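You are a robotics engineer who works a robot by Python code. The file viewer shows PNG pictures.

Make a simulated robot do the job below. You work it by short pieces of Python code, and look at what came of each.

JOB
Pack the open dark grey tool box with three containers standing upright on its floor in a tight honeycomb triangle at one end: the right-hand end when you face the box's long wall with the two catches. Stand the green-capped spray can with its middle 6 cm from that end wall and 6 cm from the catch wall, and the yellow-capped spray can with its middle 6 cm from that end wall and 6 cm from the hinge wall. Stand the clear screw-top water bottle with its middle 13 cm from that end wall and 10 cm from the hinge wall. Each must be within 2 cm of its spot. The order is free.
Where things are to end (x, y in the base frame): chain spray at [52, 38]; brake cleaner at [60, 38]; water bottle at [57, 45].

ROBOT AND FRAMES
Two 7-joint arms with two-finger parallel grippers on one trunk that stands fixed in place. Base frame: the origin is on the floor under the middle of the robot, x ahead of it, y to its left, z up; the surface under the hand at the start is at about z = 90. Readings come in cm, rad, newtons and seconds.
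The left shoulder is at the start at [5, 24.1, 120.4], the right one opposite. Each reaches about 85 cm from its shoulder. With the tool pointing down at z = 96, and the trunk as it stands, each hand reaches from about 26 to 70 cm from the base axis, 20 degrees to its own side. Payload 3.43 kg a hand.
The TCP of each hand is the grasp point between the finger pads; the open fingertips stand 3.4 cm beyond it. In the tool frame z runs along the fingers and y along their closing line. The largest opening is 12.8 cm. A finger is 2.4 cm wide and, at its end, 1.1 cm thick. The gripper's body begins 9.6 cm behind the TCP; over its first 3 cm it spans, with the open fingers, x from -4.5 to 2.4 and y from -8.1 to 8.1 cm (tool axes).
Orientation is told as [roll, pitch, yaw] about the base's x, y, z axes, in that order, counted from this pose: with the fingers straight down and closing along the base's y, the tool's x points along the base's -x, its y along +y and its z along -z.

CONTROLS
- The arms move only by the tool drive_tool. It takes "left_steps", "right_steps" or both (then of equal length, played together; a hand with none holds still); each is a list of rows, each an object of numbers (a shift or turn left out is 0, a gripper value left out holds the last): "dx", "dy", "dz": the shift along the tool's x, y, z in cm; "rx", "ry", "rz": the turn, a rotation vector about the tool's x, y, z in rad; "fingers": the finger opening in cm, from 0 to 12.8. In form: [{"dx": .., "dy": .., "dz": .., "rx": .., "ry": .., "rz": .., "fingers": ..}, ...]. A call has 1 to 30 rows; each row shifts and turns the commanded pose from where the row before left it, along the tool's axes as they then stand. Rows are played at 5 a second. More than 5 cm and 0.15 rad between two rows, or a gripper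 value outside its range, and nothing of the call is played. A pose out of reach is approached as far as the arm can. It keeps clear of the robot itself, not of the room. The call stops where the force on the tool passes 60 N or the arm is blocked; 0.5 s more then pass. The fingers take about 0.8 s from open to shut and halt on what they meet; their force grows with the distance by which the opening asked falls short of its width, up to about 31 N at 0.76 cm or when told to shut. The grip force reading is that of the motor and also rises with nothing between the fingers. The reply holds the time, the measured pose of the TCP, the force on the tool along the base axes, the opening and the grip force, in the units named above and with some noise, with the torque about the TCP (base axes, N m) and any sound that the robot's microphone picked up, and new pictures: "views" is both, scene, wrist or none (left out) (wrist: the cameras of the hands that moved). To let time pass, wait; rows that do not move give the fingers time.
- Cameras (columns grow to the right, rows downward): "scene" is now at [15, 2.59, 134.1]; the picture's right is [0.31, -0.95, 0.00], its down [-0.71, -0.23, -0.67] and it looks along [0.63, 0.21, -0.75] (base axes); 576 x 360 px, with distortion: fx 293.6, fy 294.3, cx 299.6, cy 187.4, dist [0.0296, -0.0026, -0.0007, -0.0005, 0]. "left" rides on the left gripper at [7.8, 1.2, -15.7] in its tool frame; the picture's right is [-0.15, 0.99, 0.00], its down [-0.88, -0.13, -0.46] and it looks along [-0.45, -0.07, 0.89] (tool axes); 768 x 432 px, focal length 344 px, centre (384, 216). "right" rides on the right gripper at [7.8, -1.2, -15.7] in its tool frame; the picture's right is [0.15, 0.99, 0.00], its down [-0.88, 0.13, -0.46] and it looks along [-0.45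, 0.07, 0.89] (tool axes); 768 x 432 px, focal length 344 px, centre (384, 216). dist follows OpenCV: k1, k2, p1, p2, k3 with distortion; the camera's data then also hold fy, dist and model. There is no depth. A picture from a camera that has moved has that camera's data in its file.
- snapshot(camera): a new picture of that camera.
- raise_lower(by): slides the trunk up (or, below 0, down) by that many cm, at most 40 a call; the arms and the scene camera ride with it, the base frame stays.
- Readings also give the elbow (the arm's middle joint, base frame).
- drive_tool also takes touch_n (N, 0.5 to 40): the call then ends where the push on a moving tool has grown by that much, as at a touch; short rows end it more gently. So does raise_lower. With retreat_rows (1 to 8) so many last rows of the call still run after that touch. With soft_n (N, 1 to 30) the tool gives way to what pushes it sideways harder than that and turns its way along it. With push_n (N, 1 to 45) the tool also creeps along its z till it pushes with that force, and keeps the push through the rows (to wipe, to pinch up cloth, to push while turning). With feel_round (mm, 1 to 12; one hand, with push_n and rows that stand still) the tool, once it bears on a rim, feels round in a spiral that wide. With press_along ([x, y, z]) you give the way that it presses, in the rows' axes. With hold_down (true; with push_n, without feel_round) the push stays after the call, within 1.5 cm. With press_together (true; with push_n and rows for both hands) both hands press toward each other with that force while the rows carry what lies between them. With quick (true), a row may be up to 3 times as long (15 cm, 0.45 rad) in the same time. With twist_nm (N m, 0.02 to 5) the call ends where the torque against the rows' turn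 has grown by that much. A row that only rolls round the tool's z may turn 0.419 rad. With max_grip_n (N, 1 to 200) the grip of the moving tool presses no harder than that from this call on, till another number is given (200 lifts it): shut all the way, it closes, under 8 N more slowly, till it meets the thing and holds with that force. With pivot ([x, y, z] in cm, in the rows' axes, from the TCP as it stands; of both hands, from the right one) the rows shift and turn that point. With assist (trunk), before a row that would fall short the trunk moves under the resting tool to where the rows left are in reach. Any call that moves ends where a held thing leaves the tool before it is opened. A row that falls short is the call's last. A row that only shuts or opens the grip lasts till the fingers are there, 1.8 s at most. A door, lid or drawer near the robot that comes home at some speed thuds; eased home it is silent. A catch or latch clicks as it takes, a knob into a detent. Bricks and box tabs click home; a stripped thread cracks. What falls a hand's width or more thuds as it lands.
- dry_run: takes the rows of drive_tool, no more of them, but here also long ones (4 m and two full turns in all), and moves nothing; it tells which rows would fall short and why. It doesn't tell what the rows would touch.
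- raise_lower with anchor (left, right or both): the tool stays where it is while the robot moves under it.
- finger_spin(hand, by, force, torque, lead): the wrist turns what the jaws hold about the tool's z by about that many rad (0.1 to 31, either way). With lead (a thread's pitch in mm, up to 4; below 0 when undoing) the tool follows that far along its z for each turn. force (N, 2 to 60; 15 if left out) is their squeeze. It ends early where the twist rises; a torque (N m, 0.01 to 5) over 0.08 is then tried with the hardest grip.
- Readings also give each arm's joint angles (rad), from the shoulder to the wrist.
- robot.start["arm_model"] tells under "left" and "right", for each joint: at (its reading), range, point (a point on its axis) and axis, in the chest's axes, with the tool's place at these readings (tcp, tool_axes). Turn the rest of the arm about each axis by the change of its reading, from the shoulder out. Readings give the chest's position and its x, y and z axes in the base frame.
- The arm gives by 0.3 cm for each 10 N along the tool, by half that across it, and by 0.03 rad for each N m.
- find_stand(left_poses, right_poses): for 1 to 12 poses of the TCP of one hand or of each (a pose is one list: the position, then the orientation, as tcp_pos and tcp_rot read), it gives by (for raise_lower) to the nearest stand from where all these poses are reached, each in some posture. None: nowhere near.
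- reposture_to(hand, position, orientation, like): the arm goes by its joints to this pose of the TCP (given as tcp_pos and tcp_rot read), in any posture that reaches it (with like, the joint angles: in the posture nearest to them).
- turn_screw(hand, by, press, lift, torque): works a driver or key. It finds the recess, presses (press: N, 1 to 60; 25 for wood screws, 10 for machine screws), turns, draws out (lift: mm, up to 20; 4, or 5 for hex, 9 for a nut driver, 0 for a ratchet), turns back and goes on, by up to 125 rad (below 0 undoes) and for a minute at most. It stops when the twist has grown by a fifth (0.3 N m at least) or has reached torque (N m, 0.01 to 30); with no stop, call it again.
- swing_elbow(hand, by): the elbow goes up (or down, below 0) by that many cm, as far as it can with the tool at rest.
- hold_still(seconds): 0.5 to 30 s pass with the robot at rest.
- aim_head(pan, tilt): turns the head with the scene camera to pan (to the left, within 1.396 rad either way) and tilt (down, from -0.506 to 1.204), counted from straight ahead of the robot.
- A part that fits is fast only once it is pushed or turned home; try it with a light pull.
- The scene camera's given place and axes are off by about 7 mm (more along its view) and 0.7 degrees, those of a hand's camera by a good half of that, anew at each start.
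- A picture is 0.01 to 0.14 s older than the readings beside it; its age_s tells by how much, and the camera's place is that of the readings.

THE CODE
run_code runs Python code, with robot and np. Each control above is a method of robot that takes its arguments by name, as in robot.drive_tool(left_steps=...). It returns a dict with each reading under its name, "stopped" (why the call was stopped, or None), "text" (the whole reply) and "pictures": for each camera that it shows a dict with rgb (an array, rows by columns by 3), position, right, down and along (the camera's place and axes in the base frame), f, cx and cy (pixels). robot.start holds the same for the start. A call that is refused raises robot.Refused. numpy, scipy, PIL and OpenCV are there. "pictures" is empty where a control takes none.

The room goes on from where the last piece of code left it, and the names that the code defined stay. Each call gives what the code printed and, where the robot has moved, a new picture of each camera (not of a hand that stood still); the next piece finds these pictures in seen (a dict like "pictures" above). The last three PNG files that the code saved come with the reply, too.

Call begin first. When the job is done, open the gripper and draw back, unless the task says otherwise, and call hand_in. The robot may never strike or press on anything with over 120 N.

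Request:
begin()

```text
The code runs in /workdir/runs/start0.
clock: 0.0
left_tcp_pos: [21.46, 21.69, 122.99]
left_tcp_rot: [0.001, 0.001, 0.001]
left_force: [0.2, 0.2, -0.1]
left_ft_torque: [0.03, 0.04, -0.02]
left_finger_gap: 12.78
left_grasp_force: 0.1
left_joint angles: [0.138, 2.344, 0.752, 2.206, -0.438, 1.63, -2.196]
left_elbow: [3.29, 45.54, 142.98]
right_tcp_pos: [37.23, 2.19, 120.06]
right_tcp_rot: [0.0, 0.0, 0.0]
right_force: [0.5, 0.2, 0.9]
right_ft_torque: [0.0, 0.02, 0.0]
right_finger_gap: 12.77
right_grasp_force: 0.1
right_joint angles: [2.142, 0.14, -1.504, 1.484, 2.131, -1.749, 1.415]
right_elbow: [31.08, -26.38, 137.27]
trunk travel left (down, up): [-37.5, 2.6]
chest position: [-0.1, 0.06, 120.35]
chest axes: [[1.0, 0.0, 0.0], [0.0, 1.0, 0.0], [0.0, 0.0, 1.0]]
head pan, tilt: [0.314, 0.841]
at 0 s; pictures: scene, right, left
```

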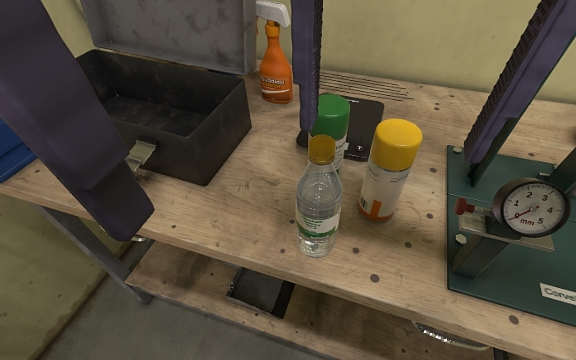

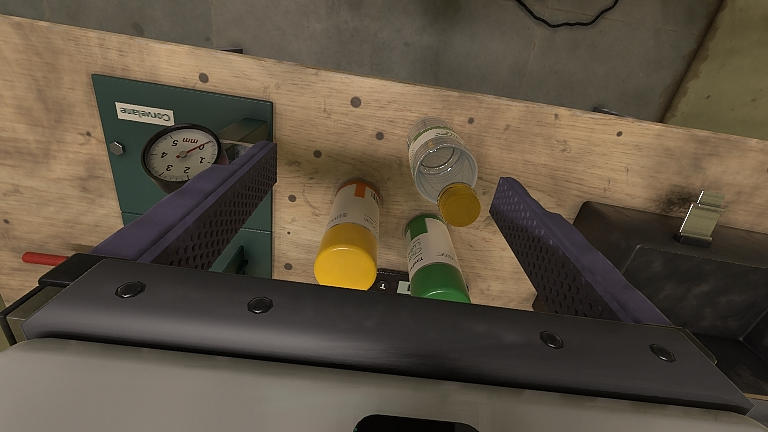

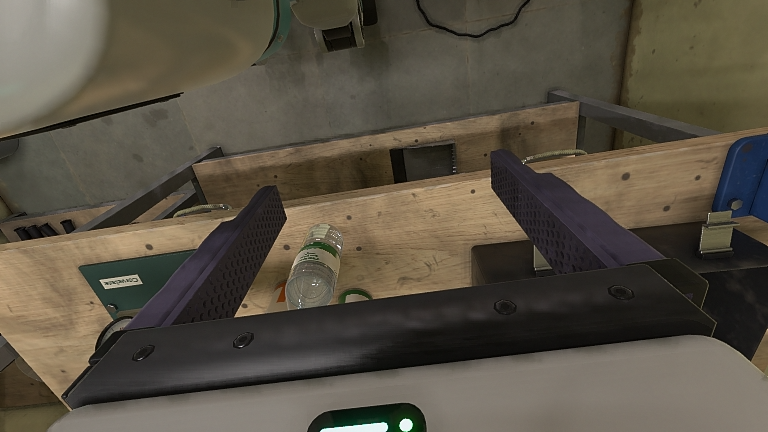

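```python
import json
s=robot.start
for k,v in s.items():
    if k not in('pictures','text'): print(k, v)
for c,p in s['pictures'].items():
    print(c,{k:(v if k!='rgb' else v.shape) for k,v in p.items()})
from PIL import Image
Image.fromarray(s['pictures']['scene']['rgb']).resize((1728,1080),Image.LANCZOS).save('s0.png')
```

```text
stopped None
clock 0.0
left_tcp_pos [21.46, 21.69, 122.99]
left_tcp_rot [0.001, 0.001, 0.001]
left_force [0.2, 0.2, -0.1]
left_ft_torque [0.03, 0.04, -0.02]
left_finger_gap 12.78
left_grasp_force 0.1
left_joint angles [0.138, 2.344, 0.752, 2.206, -0.438, 1.63, -2.196]
left_elbow [3.29, 45.54, 142.98]
right_tcp_pos [37.23, 2.19, 120.06]
right_tcp_rot [0.0, 0.0, 0.0]
right_force [0.5, 0.2, 0.9]
right_ft_torque [0.0, 0.02, 0.0]
right_finger_gap 12.77
right_grasp_force 0.1
right_joint angles [2.142, 0.14, -1.504, 1.484, 2.131, -1.749, 1.415]
right_elbow [31.08, -26.38, 137.27]
trunk travel left (down, up) [-37.5, 2.6]
chest position [-0.1, 0.06, 120.35]
chest axes [[1.0, 0.0, 0.0], [0.0, 1.0, 0.0], [0.0, 0.0, 1.0]]
head pan, tilt [0.314, 0.841]
arm_model {'left': {'at': [0.13858, 2.34468, 0.75224, 2.20645, -0.43738, 1.62996, -2.1965], 'range': [[-1.15192, 2.96706], [-0.40143, 2.56563], [-2.56563, 2.56563], [0.03491, 2.51327], [-2.86234, 2.86234], [-2.00713, 2.00713], [-3.00197, 3.00197]], 'point': [[5.0, 17.67, 0.0], [5.0, 24.11, 0.0], [4.1, 30.77, 6.44], [3.32, 45.33, 22.63], [9.55, 38.15, 25.01], [21.49, 21.65, 26.23], [21.49, 21.64, 20.73]], 'axis': [[0.0, -1.0, 0.0], [0.9904, 0.0, 0.1382], [0.0966, -0.7152, -0.6922], [0.7489, 0.5103, -0.4227], [-0.5849, 0.8089, -0.0597], [0.8104, 0.5859, 0.0001], [-0.0004, 0.0004, 1.0]], 'slides': [False, False, False, False, False, False, False], 'tcp': [21.5, 21.64, 2.63], 'tool_axes': [[-1.0, -0.0003, -0.0004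], [-0.0003, 1.0, -0.0004], [0.0004, -0.0004, -1.0]]}, 'right': {'at': [2.14222, 0.13928, -1.50395, 1.48405, 2.13035, -1.74865, 1.41564], 'range': [[-1.15192, 2.96706], [-0.40143, 2.56563], [-2.56563, 2.56563], [0.03491, 2.51327], [-2.86234, 2.86234], [-2.00713, 2.00713], [-3.00197, 3.00197]], 'point': [[5.0, -17.68, 0.0], [5.0, -24.12, 0.0], [12.75, -25.41, 4.98], [30.98, -26.44, 16.87], [34.09, -17.56, 19.61], [37.2, 2.28, 23.22], [37.19, 2.28, 17.72]], 'axis': [[0.0, -1.0, 0.0], [0.5409, 0.0, -0.8411], [0.833, -0.1388, 0.5356], [-0.5475, -0.0662, 0.8342], [0.1522, 0.9723, 0.1771], [0.988, -0.1547, -0.0002], [-0.0001, 0.0002, -1.0]], 'slides': [False, False, False, False, False, False, False], 'tcp': [37.19, 2.28, -0.38], 'tool_axes': [[-1.0, 0.0, 0.0001], [0.0, 1.0, 0.0002], [-0.0001, 0.0002, -1.0]]}}
scene {'position': array([ 15.  ,   2.59, 134.1 ]), 'right': array([ 0.3082, -0.9513,  0.    ]), 'down': array([-0.7091, -0.2297, -0.6666]), 'along': array([ 0.6342,  0.2055, -0.7454]), 'f': 293.6, 'cx': 299.6, 'cy': 187.4, 'fy': 294.3, 'dist': array([ 0.0296, -0.0026, -0.0007, -0.0005,  0.    ]), 'model': 'radial', 'age_s': 0.019, 'rgb': (360, 576, 3)}
right {'position': array([ 29.57,   1.2 , 135.61]), 'right': array([-0.1436,  0.9896,  0.0014]), 'down': array([0.881 , 0.1271, 0.4557]), 'along': array([ 0.4508,  0.0667, -0.8901]), 'f': 343.7, 'cx': 384.0, 'cy': 216.0, 'age_s': 0.033, 'rgb': (432, 768, 3)}
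left {'position': array([ 13.69,  22.73, 138.77]), 'right': array([ 1.469e-01,  9.892e-01, -7.000e-04]), 'down': array([ 0.8804, -0.1303,  0.4559]), 'along': array([ 0.4509, -0.0676, -0.89  ]), 'f': 343.7, 'cx': 384.0, 'cy': 216.0, 'age_s': 0.022, 'rgb': (432, 768, 3)}
at 0 s; pictures: s0.png
```

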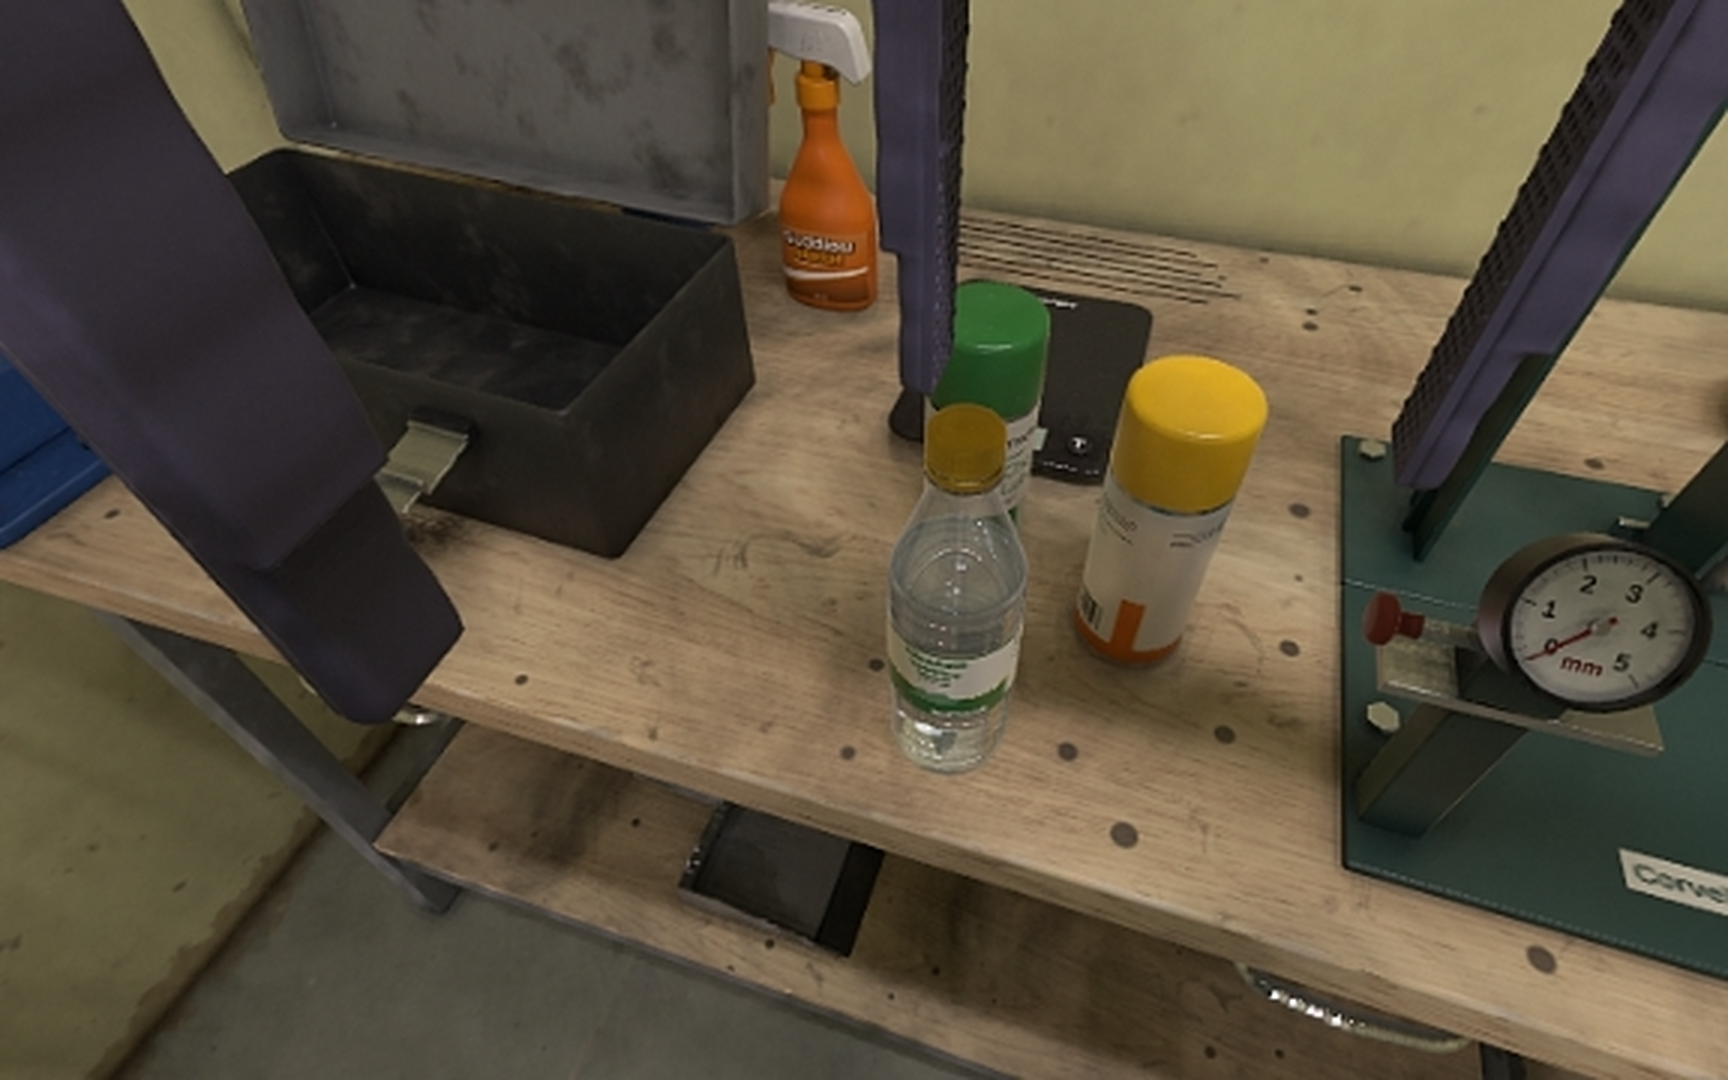

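```python
import cv2
from scipy.spatial.transform import Rotation as Rot
from PIL import Image, ImageDraw
def K_of(p):
    return np.array([[p['f'],0,p['cx']],[0,p.get('fy',p['f']),p['cy']],[0,0,1.]]), np.array(p.get('dist',np.zeros(5)),float)
def ray(p,u,v):
    K,d=K_of(p)
    x,y=cv2.undistortPoints(np.array([[[u,v]]],float),K,d)[0,0]
    r=x*p['right']+y*p['down']+p['along']
    return r/np.linalg.norm(r)
def onz(p,u,v,z):
    r=ray(p,u,v); t=(z-p['position'][2])/r[2]
    return p['position']+t*r
def proj(p,P):
    P=np.atleast_2d(np.array(P,float))-p['position']
    c=np.stack([P@p['right'],P@p['down'],P@p['along']],1)
    K,d=K_of(p)
    uv,_=cv2.projectPoints(c,np.zeros(3),np.zeros(3),K,d)
    return uv[:,0]
def tri(obs):
    A=np.zeros((3,3));b=np.zeros(3)
    for p,u,v in obs:
        r=ray(p,u,v);M=np.eye(3)-np.outer(r,r);A+=M;b+=M@p['position']
    X=np.linalg.solve(A,b)
    return X,[np.round(proj(p,X)[0]-[u,v],1) for p,u,v in obs]
def crop(p,box,scale,name):
    im=Image.fromarray(p['rgb']).crop(box)
    im=im.resize((im.width*scale,im.height*scale),Image.LANCZOS); im.save(name); return im
S0=robot.start['pictures']
sc,r0,l0=S0['scene'],S0['right'],S0['left']
print('yellow',tri([(sc,1198/3,396/3),(r0,345,268)]))
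print('bottle',tri([(sc,966/3,430/3),(r0,460,208)]))
print('green',tri([(sc,998/3,314/3),(r0,441,296)]))
for n,(u,v) in dict(box_fr_bot=(618,556),box_br_bot=(755,381),bottle_base=(950,730),yellow_base=(1130,625)).items():
    print(n,onz(sc,u/3,v/3,90))
print(tri([(sc,618/3,556/3),(r0,585,201)]))
print(tri([(sc,618/3,556/3),(l0,472,246)]))
crop(r0,(280,90,560,330),4,'r0.png')
```

```text
yellow (array([ 47.5308379 ,   0.13291869, 110.97455656]), [array([-2.2, -0.7]), array([-3.1, -0.8])])
bottle (array([ 39.2898467 ,   8.00324207, 113.60282255]), [array([-0.8, -0.4]), array([-1.3, -0.5])])
green (array([ 47.85936737,   8.7494658 , 112.9359449 ]), [array([0.1, 0.1]), array([0.2, 0.1])])
box_fr_bot [47.21836883 32.91098434 90.        ]
box_br_bot [67.80447667 32.09414271 90.        ]
bottle_base [41.16817563  7.98131122 90.        ]
yellow_base [51.96944351 -0.75386253 90.        ]
(array([44.7655804 , 30.70926283, 93.44409083]), [array([-0.6, -0.5]), array([-1.1, -0.4])])
(array([46.55290965, 32.69307216, 90.15064105]), [array([-0.9,  2.1]), array([0.1, 2.7])])
at 0 s; pictures: r0.png
```

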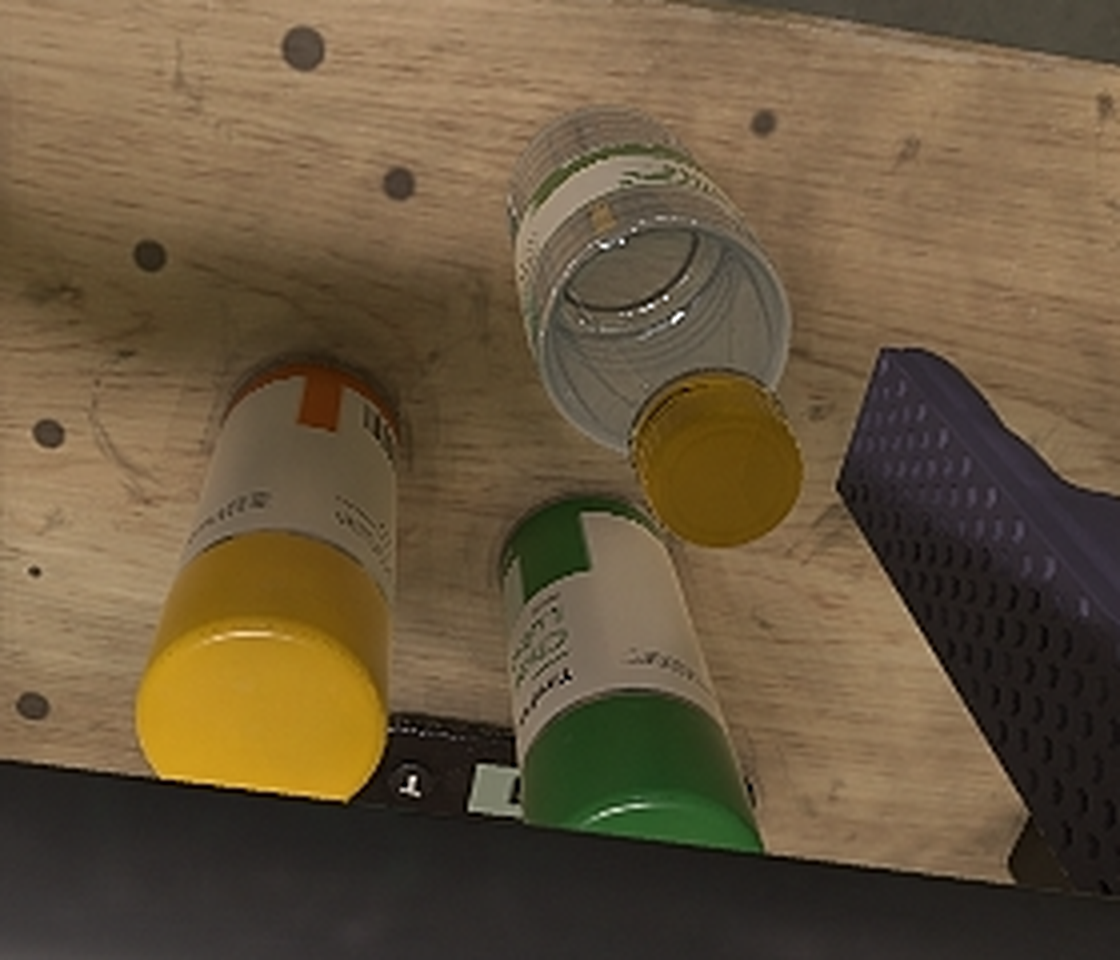

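```python
r=robot.aim_head(pan=0.75,tilt=0.55)
h1=r['pictures']['scene']
print(r['text'])
Image.fromarray(h1['rgb']).resize((1728,1080),Image.LANCZOS).save('s1.png')
```

```text
clock: 1.3
left_tcp_pos: [21.46, 21.69, 122.99]
left_tcp_rot: [0.001, 0.001, 0.001]
left_force: [-1.0, -0.7, -0.4]
left_ft_torque: [-0.02, -0.01, -0.01]
left_finger_gap: 12.78
left_grasp_force: 0.0
left_joint angles: [0.138, 2.344, 0.752, 2.206, -0.438, 1.63, -2.196]
left_elbow: [3.29, 45.54, 142.98]
right_tcp_pos: [37.23, 2.19, 120.06]
right_tcp_rot: [0.0, 0.0, 0.0]
right_force: [-0.1, -0.3, 0.6]
right_ft_torque: [-0.03, 0.02, 0.01]
right_finger_gap: 12.77
right_grasp_force: 0.0
right_joint angles: [2.142, 0.14, -1.504, 1.484, 2.131, -1.749, 1.415]
right_elbow: [31.08, -26.38, 137.27]
trunk travel left (down, up): [-37.5, 2.6]
chest position: [-0.1, 0.06, 120.34]
chest axes: [[1.0, 0.0, 0.0], [0.0, 1.0, 0.0], [0.0, 0.0, 1.0]]
head pan, tilt: [0.752, 0.55]
at 1 s; pictures: scene, s1.png
```

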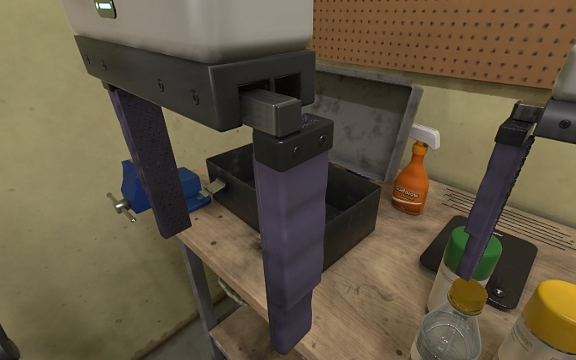

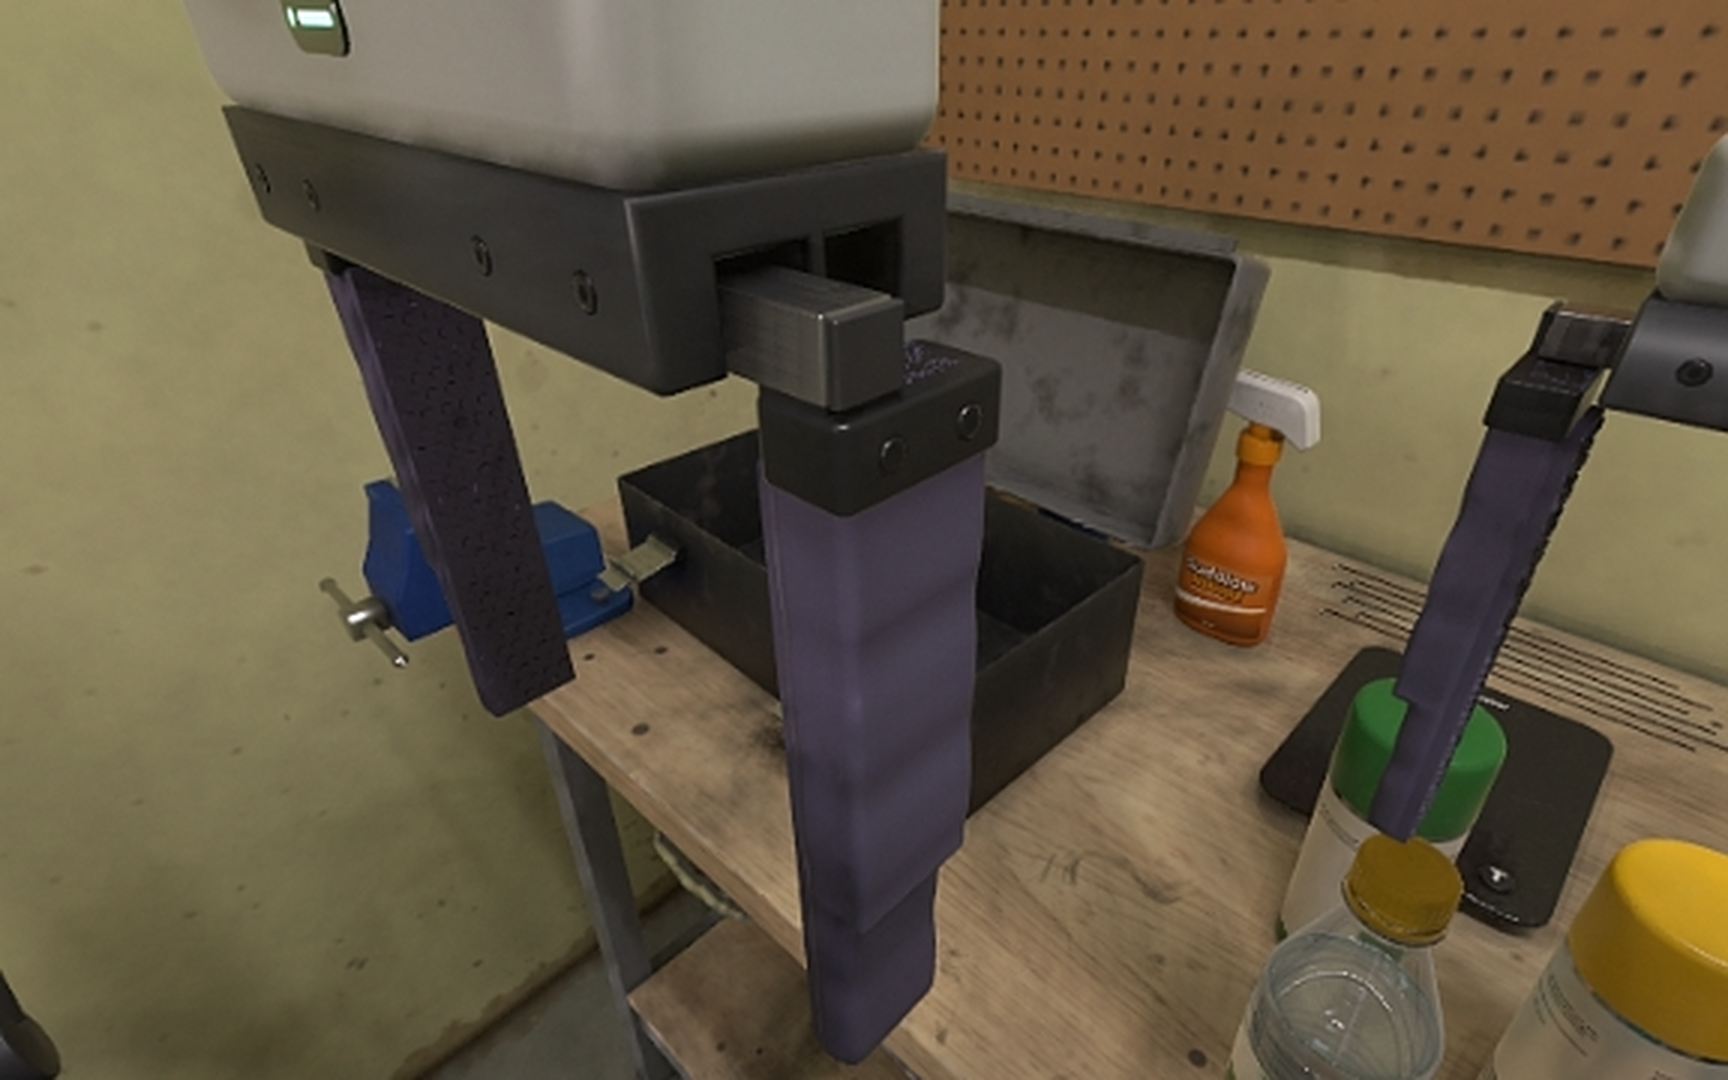

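```python
R0=np.diag([-1.,1,-1])
ST={}
def upd(r):
    for k,v in r.items():
        if k not in('pictures','text'): ST[k]=v
    return r
upd(r)
def Rof(rpy): return Rot.from_euler('xyz',rpy).as_matrix()@R0
def pose(h): return np.array(ST[h+'_tcp_pos'],float),Rof(ST[h+'_tcp_rot'])
def rows_to(p0,Ra,p1,Rb,step=2.5,rstep=0.08,fingers=None,ease=True):
    p1=np.array(p1,float)
    rv=Rot.from_matrix(Ra.T@Rb).as_rotvec()
    k=1.5 if ease else 1
    n=int(max(1,np.ceil(k*np.linalg.norm(p1-p0)/step),np.ceil(k*np.linalg.norm(rv)/rstep)))
    t=np.linspace(0,1,n+1)
    s=3*t**2-2*t**3 if ease else t
    rows=[];R=Ra
    for i in range(n):
        ds=s[i+1]-s[i]
        d=R.T@((p1-p0)*ds);w=rv*ds
        row=dict(dx=float(d[0]),dy=float(d[1]),dz=float(d[2]),rx=float(w[0]),ry=float(w[1]),rz=float(w[2]))
        if fingers is not None: row['fingers']=float(fingers)
        rows.append(row);R=R@Rot.from_rotvec(w).as_matrix()
    return rows
def brief(h,r):
    print(h,'t',r.get('clock'),'pos',r[h+'_tcp_pos'],'rot',r[h+'_tcp_rot'],'F',r[h+'_force'],'T',r[h+'_ft_torque'],'gap',r[h+'_finger_gap'],'grip',r[h+'_grasp_force'],'elbow',r[h+'_elbow'],'stop',r['stopped'])
    for ln in r['text'].split('\n'):
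        if not ln.startswith(('left_','right_','clock','trunk travel','chest','head pan')): print('   >',ln)
def move(h,pos,rpy=None,step=2.5,rstep=0.08,fingers=None,ease=True,**kw):
    p0,Ra=pose(h)
    Rb=Ra if rpy is None else Rof(rpy)
    rows=rows_to(p0,Ra,pos,Rb,step,rstep,fingers,ease)
    for i in range(0,len(rows),30):
        r=upd(robot.drive_tool(**{h+'_steps':rows[i:i+30]},**kw))
        if r['stopped']: break
    brief(h,r)
    return r
def dry(h,wps):
    p0,Ra=pose(h);rows=[]
    for pos,rpy in wps:
        Rb=Rof(rpy);rows+=rows_to(p0,Ra,pos,Rb,1000,1000,None,False);p0=np.array(pos,float);Ra=Rb
    r=robot.dry_run(**{h+'_steps':rows});print(r['text']);return r
def snap(c): return robot.snapshot(camera=c)['pictures'][c]
def big(p,name,s=3):
    im=Image.fromarray(p['rgb']);im.resize((im.width*s,im.height*s),Image.LANCZOS).save(name)
r=upd(robot.aim_head(pan=-0.45,tilt=0.55))
dry('left',[([35,45,128],[0,0,0]),([52,45,128],[0,0,0]),([60,38,128],[0,0,0]),([60,38,104],[0,0,0]),([60,38,128],[0,0,0]),([50,0,128],[0,0,0]),([50,0,104],[0,0,0])])
```

```text
left hand would fall short: row 2, 3, 4, 5, 6, 7 (row 2: joint 6, 7 at its end (1 is at the shoulder); short by 7.5 cm and 0.0 rad; another posture of the arm reaches the last pose; with assist the robot looks for a place from which the rows are in reach)
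at 3 s; pictures: scene
```

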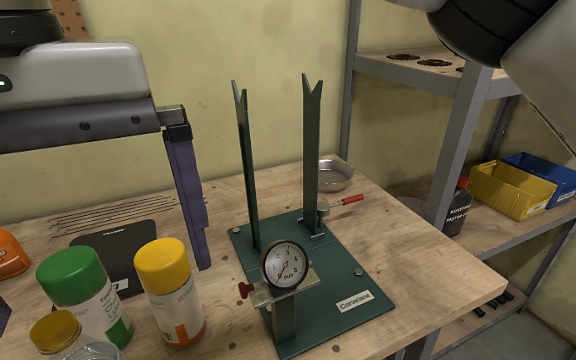

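```python
from scipy.optimize import least_squares
AM=robot.start['arm_model']
def fk(h,q,chest=None,allpts=False):
    m=AM[h];chest=np.array(ST['chest position'] if chest is None else chest,float)
    R=np.eye(3);t=np.zeros(3);pts=[]
    for i in range(7):
        a=np.array(m['axis'][i]);a=a/np.linalg.norm(a);p=np.array(m['point'][i])
        pts.append(R@p+t+chest)
        Ri=Rot.from_rotvec(a*(q[i]-m['at'][i])).as_matrix()
        t=R@(p-Ri@p)+t;R=R@Ri
    P=R@np.array(m['tcp'])+t+chest
    T=R@np.array(m['tool_axes']).T
    return (P,T,np.array(pts)) if allpts else (P,T)
def ik(h,pos,rpy,q0,chest=None,w=0.3):
    rg=np.array(AM[h]['range']);Rb=Rof(rpy);mid=rg.mean(1);hw=(rg[:,1]-rg[:,0])/2
    def f(q):
        P,T=fk(h,q,chest)
        return np.r_[P-pos,30*Rot.from_matrix(T.T@Rb).as_rotvec(),w*((q-mid)/hw)**4]
    s=least_squares(f,np.clip(q0,rg[:,0]+1e-3,rg[:,1]-1e-3),bounds=(rg[:,0],rg[:,1]))
    return s.x,np.linalg.norm(s.fun[:6]),np.min(np.minimum(s.x-rg[:,0],rg[:,1]-s.x))
qL=np.array(ST['left_joint angles'])
print(fk('left',qL))
np.set_printoptions(precision=2,suppress=True,linewidth=160)
rng=np.random.default_rng(0)
rg=np.array(AM['left']['range'])
for pitch in (0,-0.35,-0.6):
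  print('pitch',pitch,Rof([0,pitch,0])[:,2])
  for pos in ([60,38,119],[60,38,104],[50,0,104],[50,0,119]):
    q,e,mg=ik('left',np.array(pos),[0,pitch,0],qL,chest=[-0.1,0.06,122.5])
    print('  ',pos,q,round(e,2),round(mg,2),fk('left',q,[-0.1,0.06,122.5],True)[2][3])
```

```text
(array([ 21.42253571,  21.70907929, 122.97146587]), array([[-9.99999457e-01, -1.09993118e-03,  3.56110745e-04],
       [-1.10014049e-03,  9.99998981e-01, -1.03832594e-03],
       [-3.55088404e-04, -1.03859704e-03, -9.99999558e-01]]))
pitch 0 [ 0.  0. -1.]
   [60, 38, 119] [-1.15  2.57  1.39  0.71 -1.38  1.84 -3.  ] 1.38 0.0 [ 29.78  39.41 133.18]
   [60, 38, 104] [-1.15  2.56  0.78  0.92 -0.96  1.38 -3.  ] 0.48 0.0 [ 29.84  40.05 132.04]
   [50, 0, 104] [-1.15  2.57  1.24  1.83 -1.27  1.17 -1.97] 11.59 0.0 [ 29.86  39.47 132.9 ]
   [50, 0, 119] [-1.14  2.57  1.57  1.69 -1.2   1.51 -1.99] 11.96 0.0 [ 29.54  39.38 133.77]
pitch -0.35 [ 0.34  0.   -0.94]
   [60, 38, 119] [-0.85  2.35  0.96  1.21 -1.2   1.35 -2.84] 0.01 0.16 [ 22.98  44.99 136.81]
   [60, 38, 104] [-0.96  2.33  0.69  1.41 -1.22  0.95 -2.74] 0.01 0.19 [ 23.95  45.83 134.03]
   [50, 0, 104] [-1.15  2.57  1.24  1.99 -1.65  1.1  -1.72] 9.47 0.0 [ 29.86  39.47 132.91]
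   [50, 0, 119] [-1.11  2.57  1.57  1.86 -1.48  1.41 -1.85] 9.33 0.0 [ 29.15  39.38 134.57]
pitch -0.6 [ 0.56  0.   -0.83]
   [60, 38, 119] [-0.69  2.21  0.8   1.53 -1.35  1.05 -2.67] 0.0 0.33 [ 18.44  48.21 136.79]
   [60, 38, 104] [-0.81  2.24  0.51  1.67 -1.53  0.63 -2.45] 0.0 0.32 [ 20.7   47.79 135.05]
   [50, 0, 104] [-1.15  2.57  1.21  2.12 -1.97  1.1  -1.51] 8.97 0.0 [ 29.87  39.49 132.85]
   [50, 0, 119] [-1.12  2.57  1.57  2.   -1.73  1.38 -1.71] 8.05 0.0 [ 29.24  39.38 134.4 ]
at 3 s; pictures: none, as the robot has not moved
```

```python
def iks(h,pos,rpy,chest=None,n=25):
    rg=np.array(AM[h]['range']);out=[]
    for i in range(n):
        q,e,mg=ik(h,np.array(pos,float),rpy,rng.uniform(rg[:,0],rg[:,1]),chest)
        if e<0.1 and not any(np.abs(q-o[0]).max()<0.3 for o in out): out.append((q,mg))
    return sorted(out,key=lambda o:-o[1])
CH=[-0.1,0.06,122.5]
import time;t0=time.time()
for pitch in (0,-0.35):
  print('pitch',pitch)
  for pos in ([60,38,119],[60,38,104],[50,0,104],[50,0,119],[57,45,127]):
    print(' ',pos)
    for q,mg in iks('left',pos,[0,pitch,0],CH,14)[:3]:
        print('     ',q,round(mg,2),fk('left',q,CH,True)[2][3])
print(time.time()-t0)
```

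```text
pitch 0
  [60, 38, 119]
      [1.99 0.01 1.87 0.47 1.12 1.81 2.67] 0.19 [ 33.44  26.35 134.57]
      [ 1.98  0.01  1.82  0.47 -1.97 -1.82 -0.48] 0.18 [ 33.55  26.33 134.32]
      [ 1.99  0.45 -1.88  0.47  1.85 -1.85 -0.  ] 0.15 [ 31.34  36.03 133.7 ]
  [60, 38, 104]
      [ 1.74  0.67 -1.75  0.87  1.72 -1.6   0.19] 0.41 [ 30.2   41.77 126.46]
      [ 1.79 -0.16  1.86  0.87  1.24  1.52  2.48] 0.24 [ 35.21  21.01 128.56]
  [50, 0, 104]
      [ 1.82  0.12 -1.78  1.27 -1.28  1.48 -2.03] 0.52 [ 35.05  25.99 129.77]
      [ 1.8   0.13 -1.74  1.27  1.83 -1.5   1.12] 0.5 [ 35.2   26.12 129.08]
  [50, 0, 119]
      [ 2.13  0.04 -1.83  1.04 -0.97  1.67 -2.19] 0.34 [ 31.47  23.34 138.58]
      [ 2.09  0.04 -1.76  1.04  2.1  -1.7   0.98] 0.3 [ 32.01  23.57 137.66]
  [57, 45, 127]
pitch -0.35
  [60, 38, 119]
      [ 2.03  0.86 -1.71  1.21  1.66 -1.54  0.35] 0.46 [ 24.55  46.32 131.89]
      [ 2.03  0.86 -1.71  1.21 -1.49  1.54 -2.79] 0.21 [ 24.56  46.34 131.85]
      [-0.83  2.37  0.91  1.21  1.97 -1.33  0.29] 0.2 [ 22.86  44.75 137.3 ]
  [60, 38, 104]
      [ 1.62  0.97 -1.52  1.41  1.43 -1.34  0.44] 0.66 [ 23.95  48.7  123.45]
      [ 1.7   0.97 -1.64  1.41 -1.66  1.3  -2.69] 0.31 [ 23.84  48.7  124.74]
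      [ 2.05 -0.28  2.2   1.41 -1.83 -1.01 -1.01] 0.12 [ 32.27  17.22 135.45]
  [50, 0, 104]
      [ 1.82  0.22 -1.74  1.65  1.45 -1.38  1.45] 0.62 [ 34.74  28.97 129.7 ]
      [ 1.85  0.21 -1.78  1.65 -1.66  1.35 -1.69] 0.62 [ 34.56  28.83 130.5 ]
  [50, 0, 119]
      [ 2.17  0.18 -1.75  1.47 -1.31  1.47 -1.89] 0.54 [ 30.54  27.79 139.66]
      [ 2.15  0.18 -1.72  1.47  1.8  -1.49  1.26] 0.51 [ 30.9   27.89 139.1 ]
  [57, 45, 127]
      [ 2.23  0.87 -1.8   1.    1.73 -1.69  0.12] 0.32 [ 22.24  46.5  135.38]
      [ 2.25 -0.09  1.83  1.    1.17  1.56  2.28] 0.31 [ 29.42  23.39 141.56]
      [-0.72  2.34  0.92  1.    2.   -1.54  0.07] 0.23 [ 20.68  45.38 138.82]
16.044719696044922
at 3 s; pictures: none, as the robot has not moved
```

```python
r=upd(robot.raise_lower(by=2.3));brief('left',r)
dry('right',[([28,-20,126],[0,0,0])])
dry('left',[([24,34,127],[0,0,0])])
print(ik('left',np.array([32,42,128]),[0,-0.3,0],np.array([2.1,0.9,-1.7,1.7,1.7,-1.6,0.4])))
```

```text
left t 4.0 pos [21.51, 21.65, 125.35] rot [0.001, 0.001, 0.001] F [0.0, -0.4, -0.1] T [0.04, 0.01, 0.02] gap 12.78 grip 0.0 elbow [3.26, 45.15, 145.15] stop None
every row is in reach
every row is in reach
(array([ 2.97,  1.37, -2.11,  1.9 ,  1.95, -2.01,  0.56]), np.float64(1.3499171215470436), np.float64(4.440892098500626e-16))
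at 4 s; pictures: scene, right, left
```

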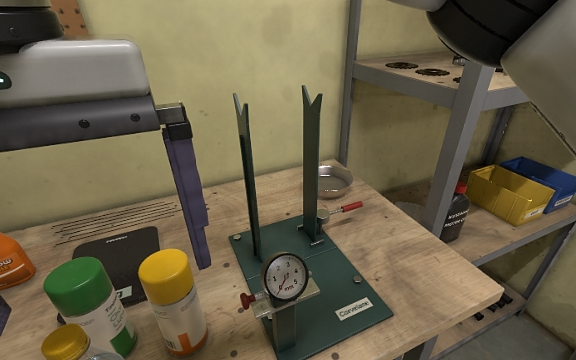

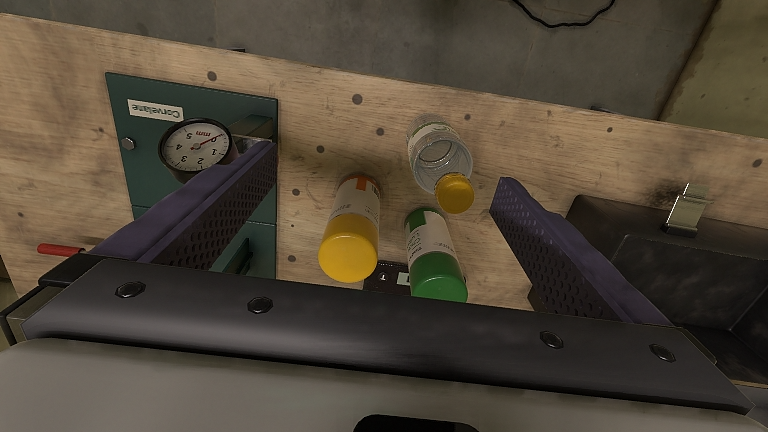

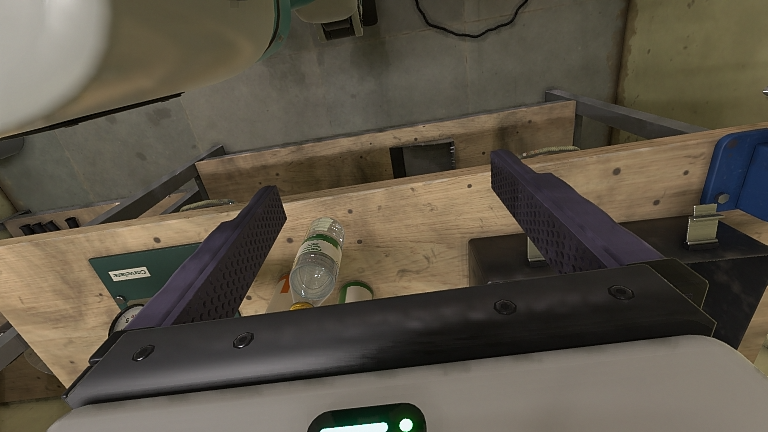

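```python
V={}
V['r1']=seen['right'];V['s2']=seen['scene'];V['l1']=seen['left']
r=move('right',[43,2,124],[0,0,0],views='wrist');V['r2']=r['pictures']['right']
big(V['r2'],'r2.png',2)
r=move('right',[28,-22,126],[0,0,0])
r=move('left',[24,36,126],[0,0,0])
r=upd(robot.aim_head(pan=0.35,tilt=0.75));V['s3']=r['pictures']['scene']
big(V['s3'],'s3.png')
for P in ([32,42,124],[36,42,125],[38,42,124]):
  print(P,ik('left',np.array(P),[0,-0.3,0],np.array([2.1,0.9,-1.7,1.7,1.7,-1.6,0.4])))
```

```text
right t 5.1 pos [43.01, 2.07, 123.96] rot [0.0, 0.003, -0.001] F [0.1, 0.4, -0.1] T [-0.01, 0.01, 0.03] gap 12.77 grip 0.0 elbow [31.51, -23.93, 138.76] stop None
   > right joints allow a turn about the tool's z of: [2.094, -4.189]
right t 9.0 pos [27.98, -22.21, 126.1] rot [0.001, 0.0, 0.0] F [-0.9, -0.3, -0.1] T [-0.01, 0.05, 0.02] gap 12.77 grip 0.0 elbow [19.53, -47.71, 136.71] stop None
   > right joints allow a turn about the tool's z of: [1.92, -4.363]
left t 11.3 pos [24.09, 35.91, 125.91] rot [-0.001, 0.001, 0.001] F [0.8, -0.1, -0.7] T [-0.01, -0.02, -0.01] gap 12.78 grip 0.0 elbow [1.16, 51.22, 136.99] stop None
   > left joints allow a turn about the tool's z of: [0.524, -5.934]
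[32, 42, 124] (array([ 2.97,  1.49, -2.13,  2.02,  1.89, -2.01,  0.58]), np.float64(0.4056807383090712), np.float64(4.440892098500626e-16))
[36, 42, 125] (array([ 2.44,  1.4 , -1.64,  1.89,  1.83, -2.  ,  0.54]), np.float64(0.006275139636835166), np.float64(0.010613355815665804))
[38, 42, 124] (array([ 2.4 ,  1.38, -1.67,  1.87,  1.8 , -1.94,  0.52]), np.float64(0.005159300139279406), np.float64(0.06773008153459181))
at 13 s; pictures: scene, right, left, r2.png, s3.png
```

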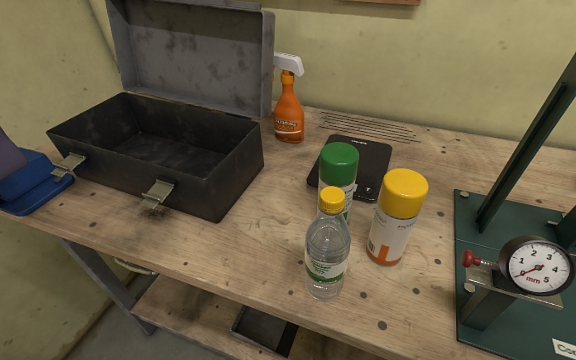

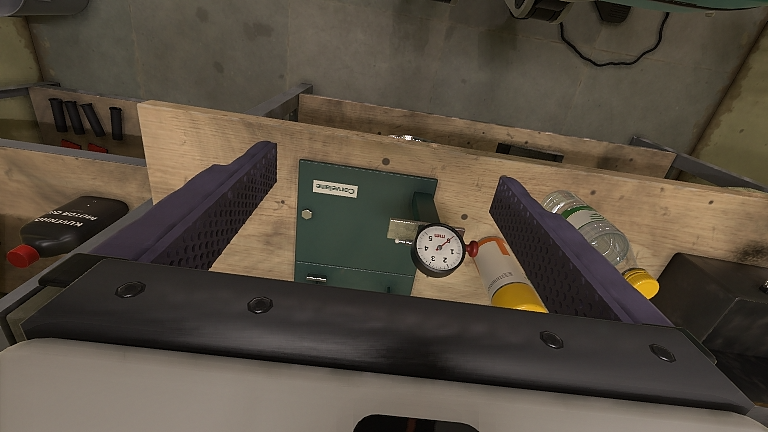

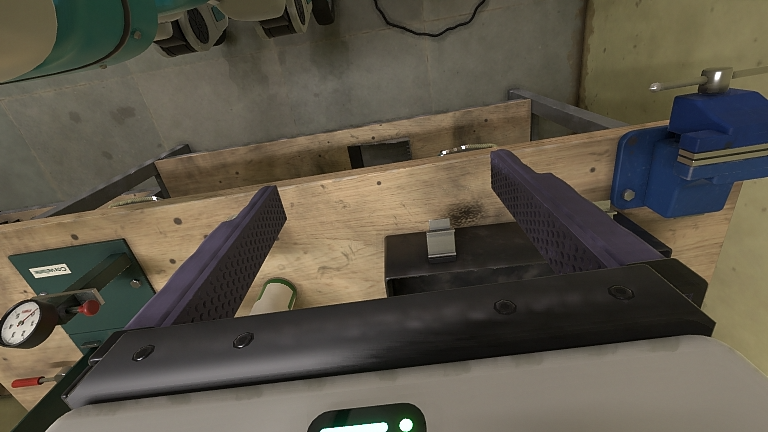

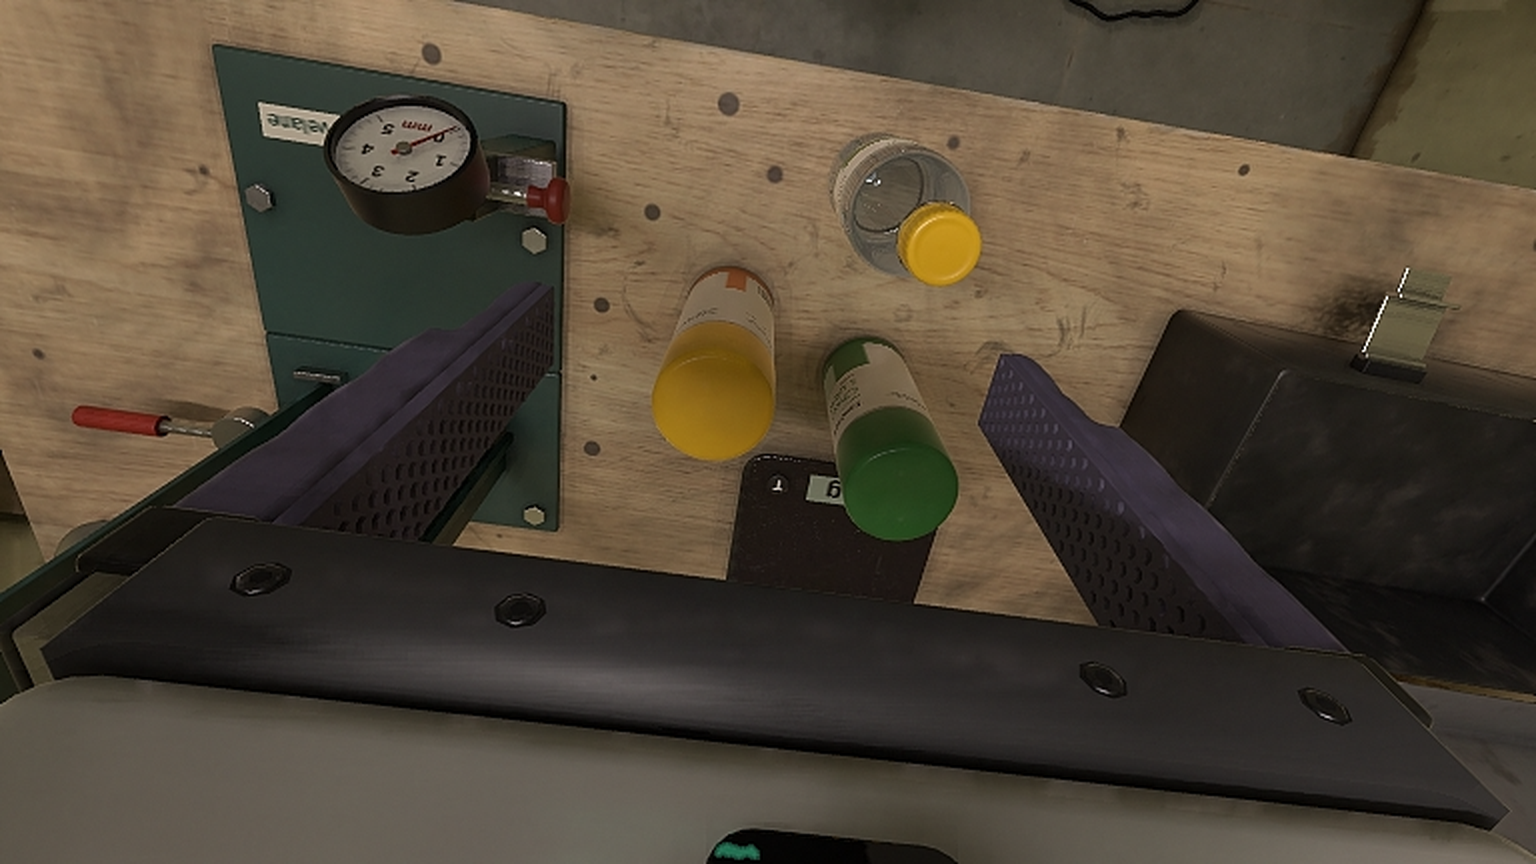

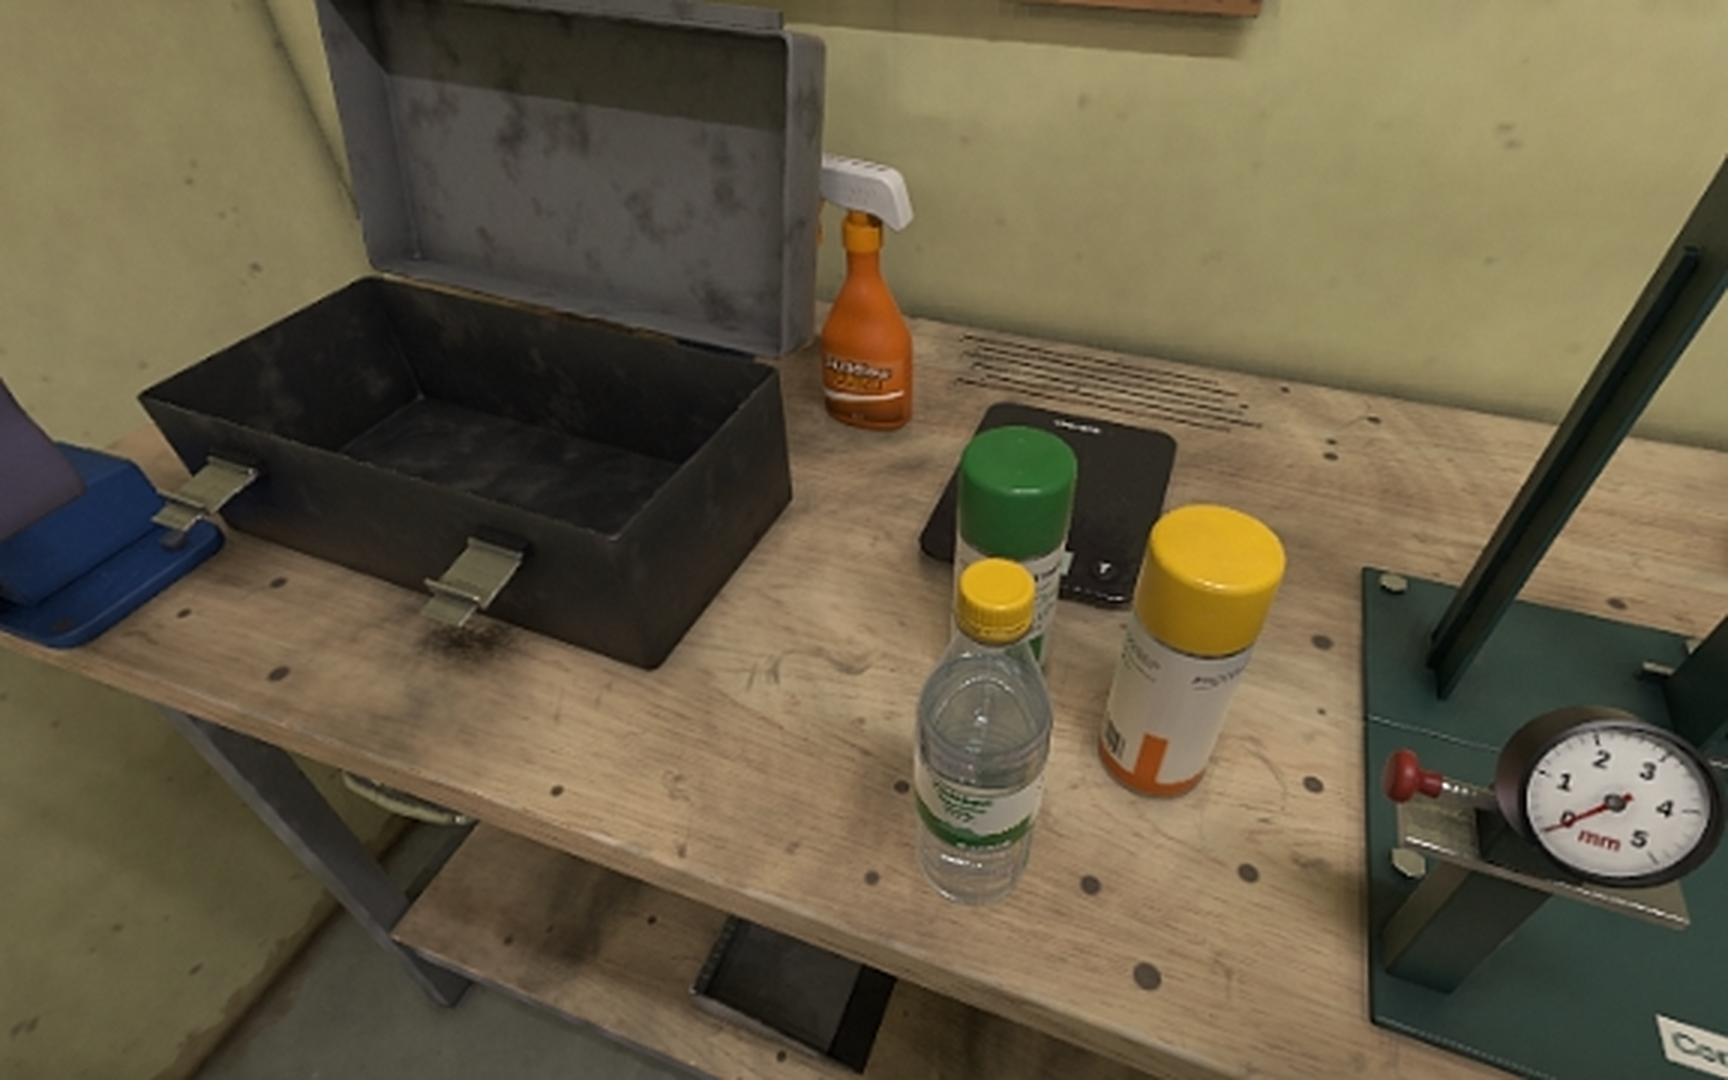

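```python
V['r3']=seen['right'];V['l2']=seen['left']
print(ST['left_joint angles'],ST['chest position'])
q,e,mg=ik('left',np.array([37,42,126]),[0,-0.55,0],np.array([2.1,0.9,-1.7,1.7,1.7,-1.6,0.4]));print(q,e,mg)
# check the straight joint-space path for information
q0=np.array(ST['left_joint angles'])
for t in np.linspace(0,1,9):
    P,T,pts=fk('left',q0+(q-q0)*t,None,True);print(round(t,2),P,T[:,2],pts[3],pts[5])
```

```text
[0.375, 2.049, 0.36, 2.056, -0.761, 1.939, -2.501] [-0.05, 0.06, 122.73]
[ 2.14  1.52 -1.26  2.04  1.72 -1.86  0.54] 0.004740180375461252 0.14338305159348286
0.0 [ 24.08  36.03 125.85] [ 0. -0. -1.] [  1.24  51.37 137.27] [ 24.07  36.07 149.45]
0.12 [ 27.85  25.88 130.39] [ 0.23 -0.58 -0.78] [ -0.53  52.45 134.36] [ 22.46  39.58 148.83]
0.25 [ 30.73  21.44 142.22] [ 0.4  -0.89 -0.23] [ -1.27  53.37 131.33] [ 21.4   42.4  147.75]
0.38 [ 33.39  25.9  154.41] [ 0.52 -0.78  0.33] [ -1.02  54.1  128.53] [ 21.02  44.39 146.52]
0.5 [ 37.36  36.06 159.92] [ 0.68 -0.4   0.61] [  0.07  54.65 126.22] [ 21.29  45.49 145.44]
0.62 [ 42.65  45.04 156.25] [ 0.87 -0.03  0.49] [  1.76  55.02 124.63] [ 22.04  45.69 144.77]
0.75 [ 46.42  47.94 146.03] [0.99 0.12 0.06] [  3.78  55.19 123.91] [ 23.03  45.07 144.66]
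0.88 [ 44.92  45.34 134.36] [ 0.89  0.07 -0.46] [  5.81  55.2  124.09] [ 23.98  43.78 145.14]
1.0 [ 37.  42. 126.] [ 0.52 -0.   -0.85] [  7.56  55.04 125.12] [ 24.66  41.99 146.11]
at 13 s; pictures: none, as the robot has not moved
```

```python
try:
    r=upd(robot.reposture_to(hand='left',position=[37,42,126],orientation=[0,-0.55,0],like=[float(x) for x in q]))
    brief('left',r);print(r['left_joint angles'])
except robot.Refused as e: print('refused',e)
```

```text
left t 18.7 pos [37.08, 41.93, 126.08] rot [-0.002, -0.552, 0.004] F [-0.3, 0.6, 0.1] T [0.02, 0.04, 0.0] gap 12.78 grip 0.1 elbow [7.74, 55.2, 124.72] stop None
[1.607, 1.52, -0.723, 2.051, 1.705, -1.878, 0.545]
at 19 s; pictures: scene, left
```

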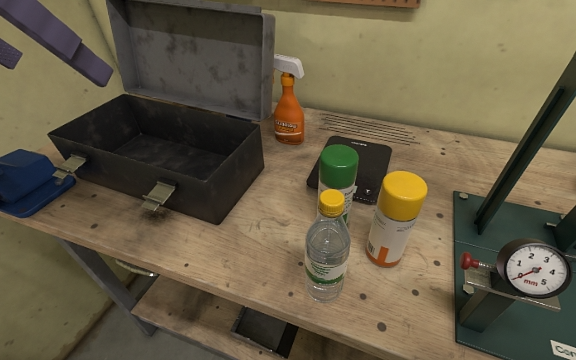

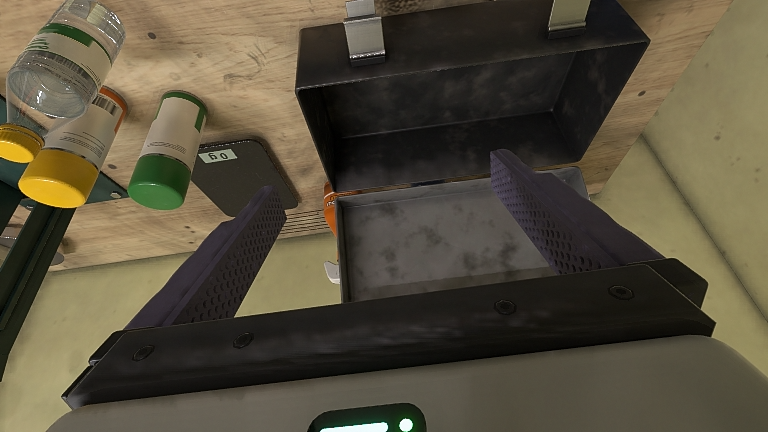

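```python
V['l3']=seen['left'];V['s4']=seen['scene']
def enh(p,box,scale,name,g=0.55,marks=None):
    a=(255*(p['rgb']/255.)**g).astype(np.uint8)
    im=Image.fromarray(a).crop(box);im=im.resize((im.width*scale,im.height*scale),Image.LANCZOS)
    if marks is not None:
        d=ImageDraw.Draw(im)
        for col,P in marks:
            uv=(proj(p,P)+0.5-box[:2])*scale
            if len(uv)>1: d.line([tuple(x) for x in uv],fill=col,width=1)
            else: x,y=uv[0];d.ellipse([x-3,y-3,x+3,y+3],outline=col)
    im.save(name)
def px(box,scale,x,y): return (x/scale+box[0]-0.5,y/scale+box[1]-0.5)
enh(V['l3'],(280,0,680,260),4,'a.png')
r=upd(robot.aim_head(pan=0.72,tilt=0.62));V['s5']=r['pictures']['scene']
enh(V['s5'],(140,20,460,300),4,'b.png')
```

```text
at 20 s; pictures: scene, right, a.png, b.png
```

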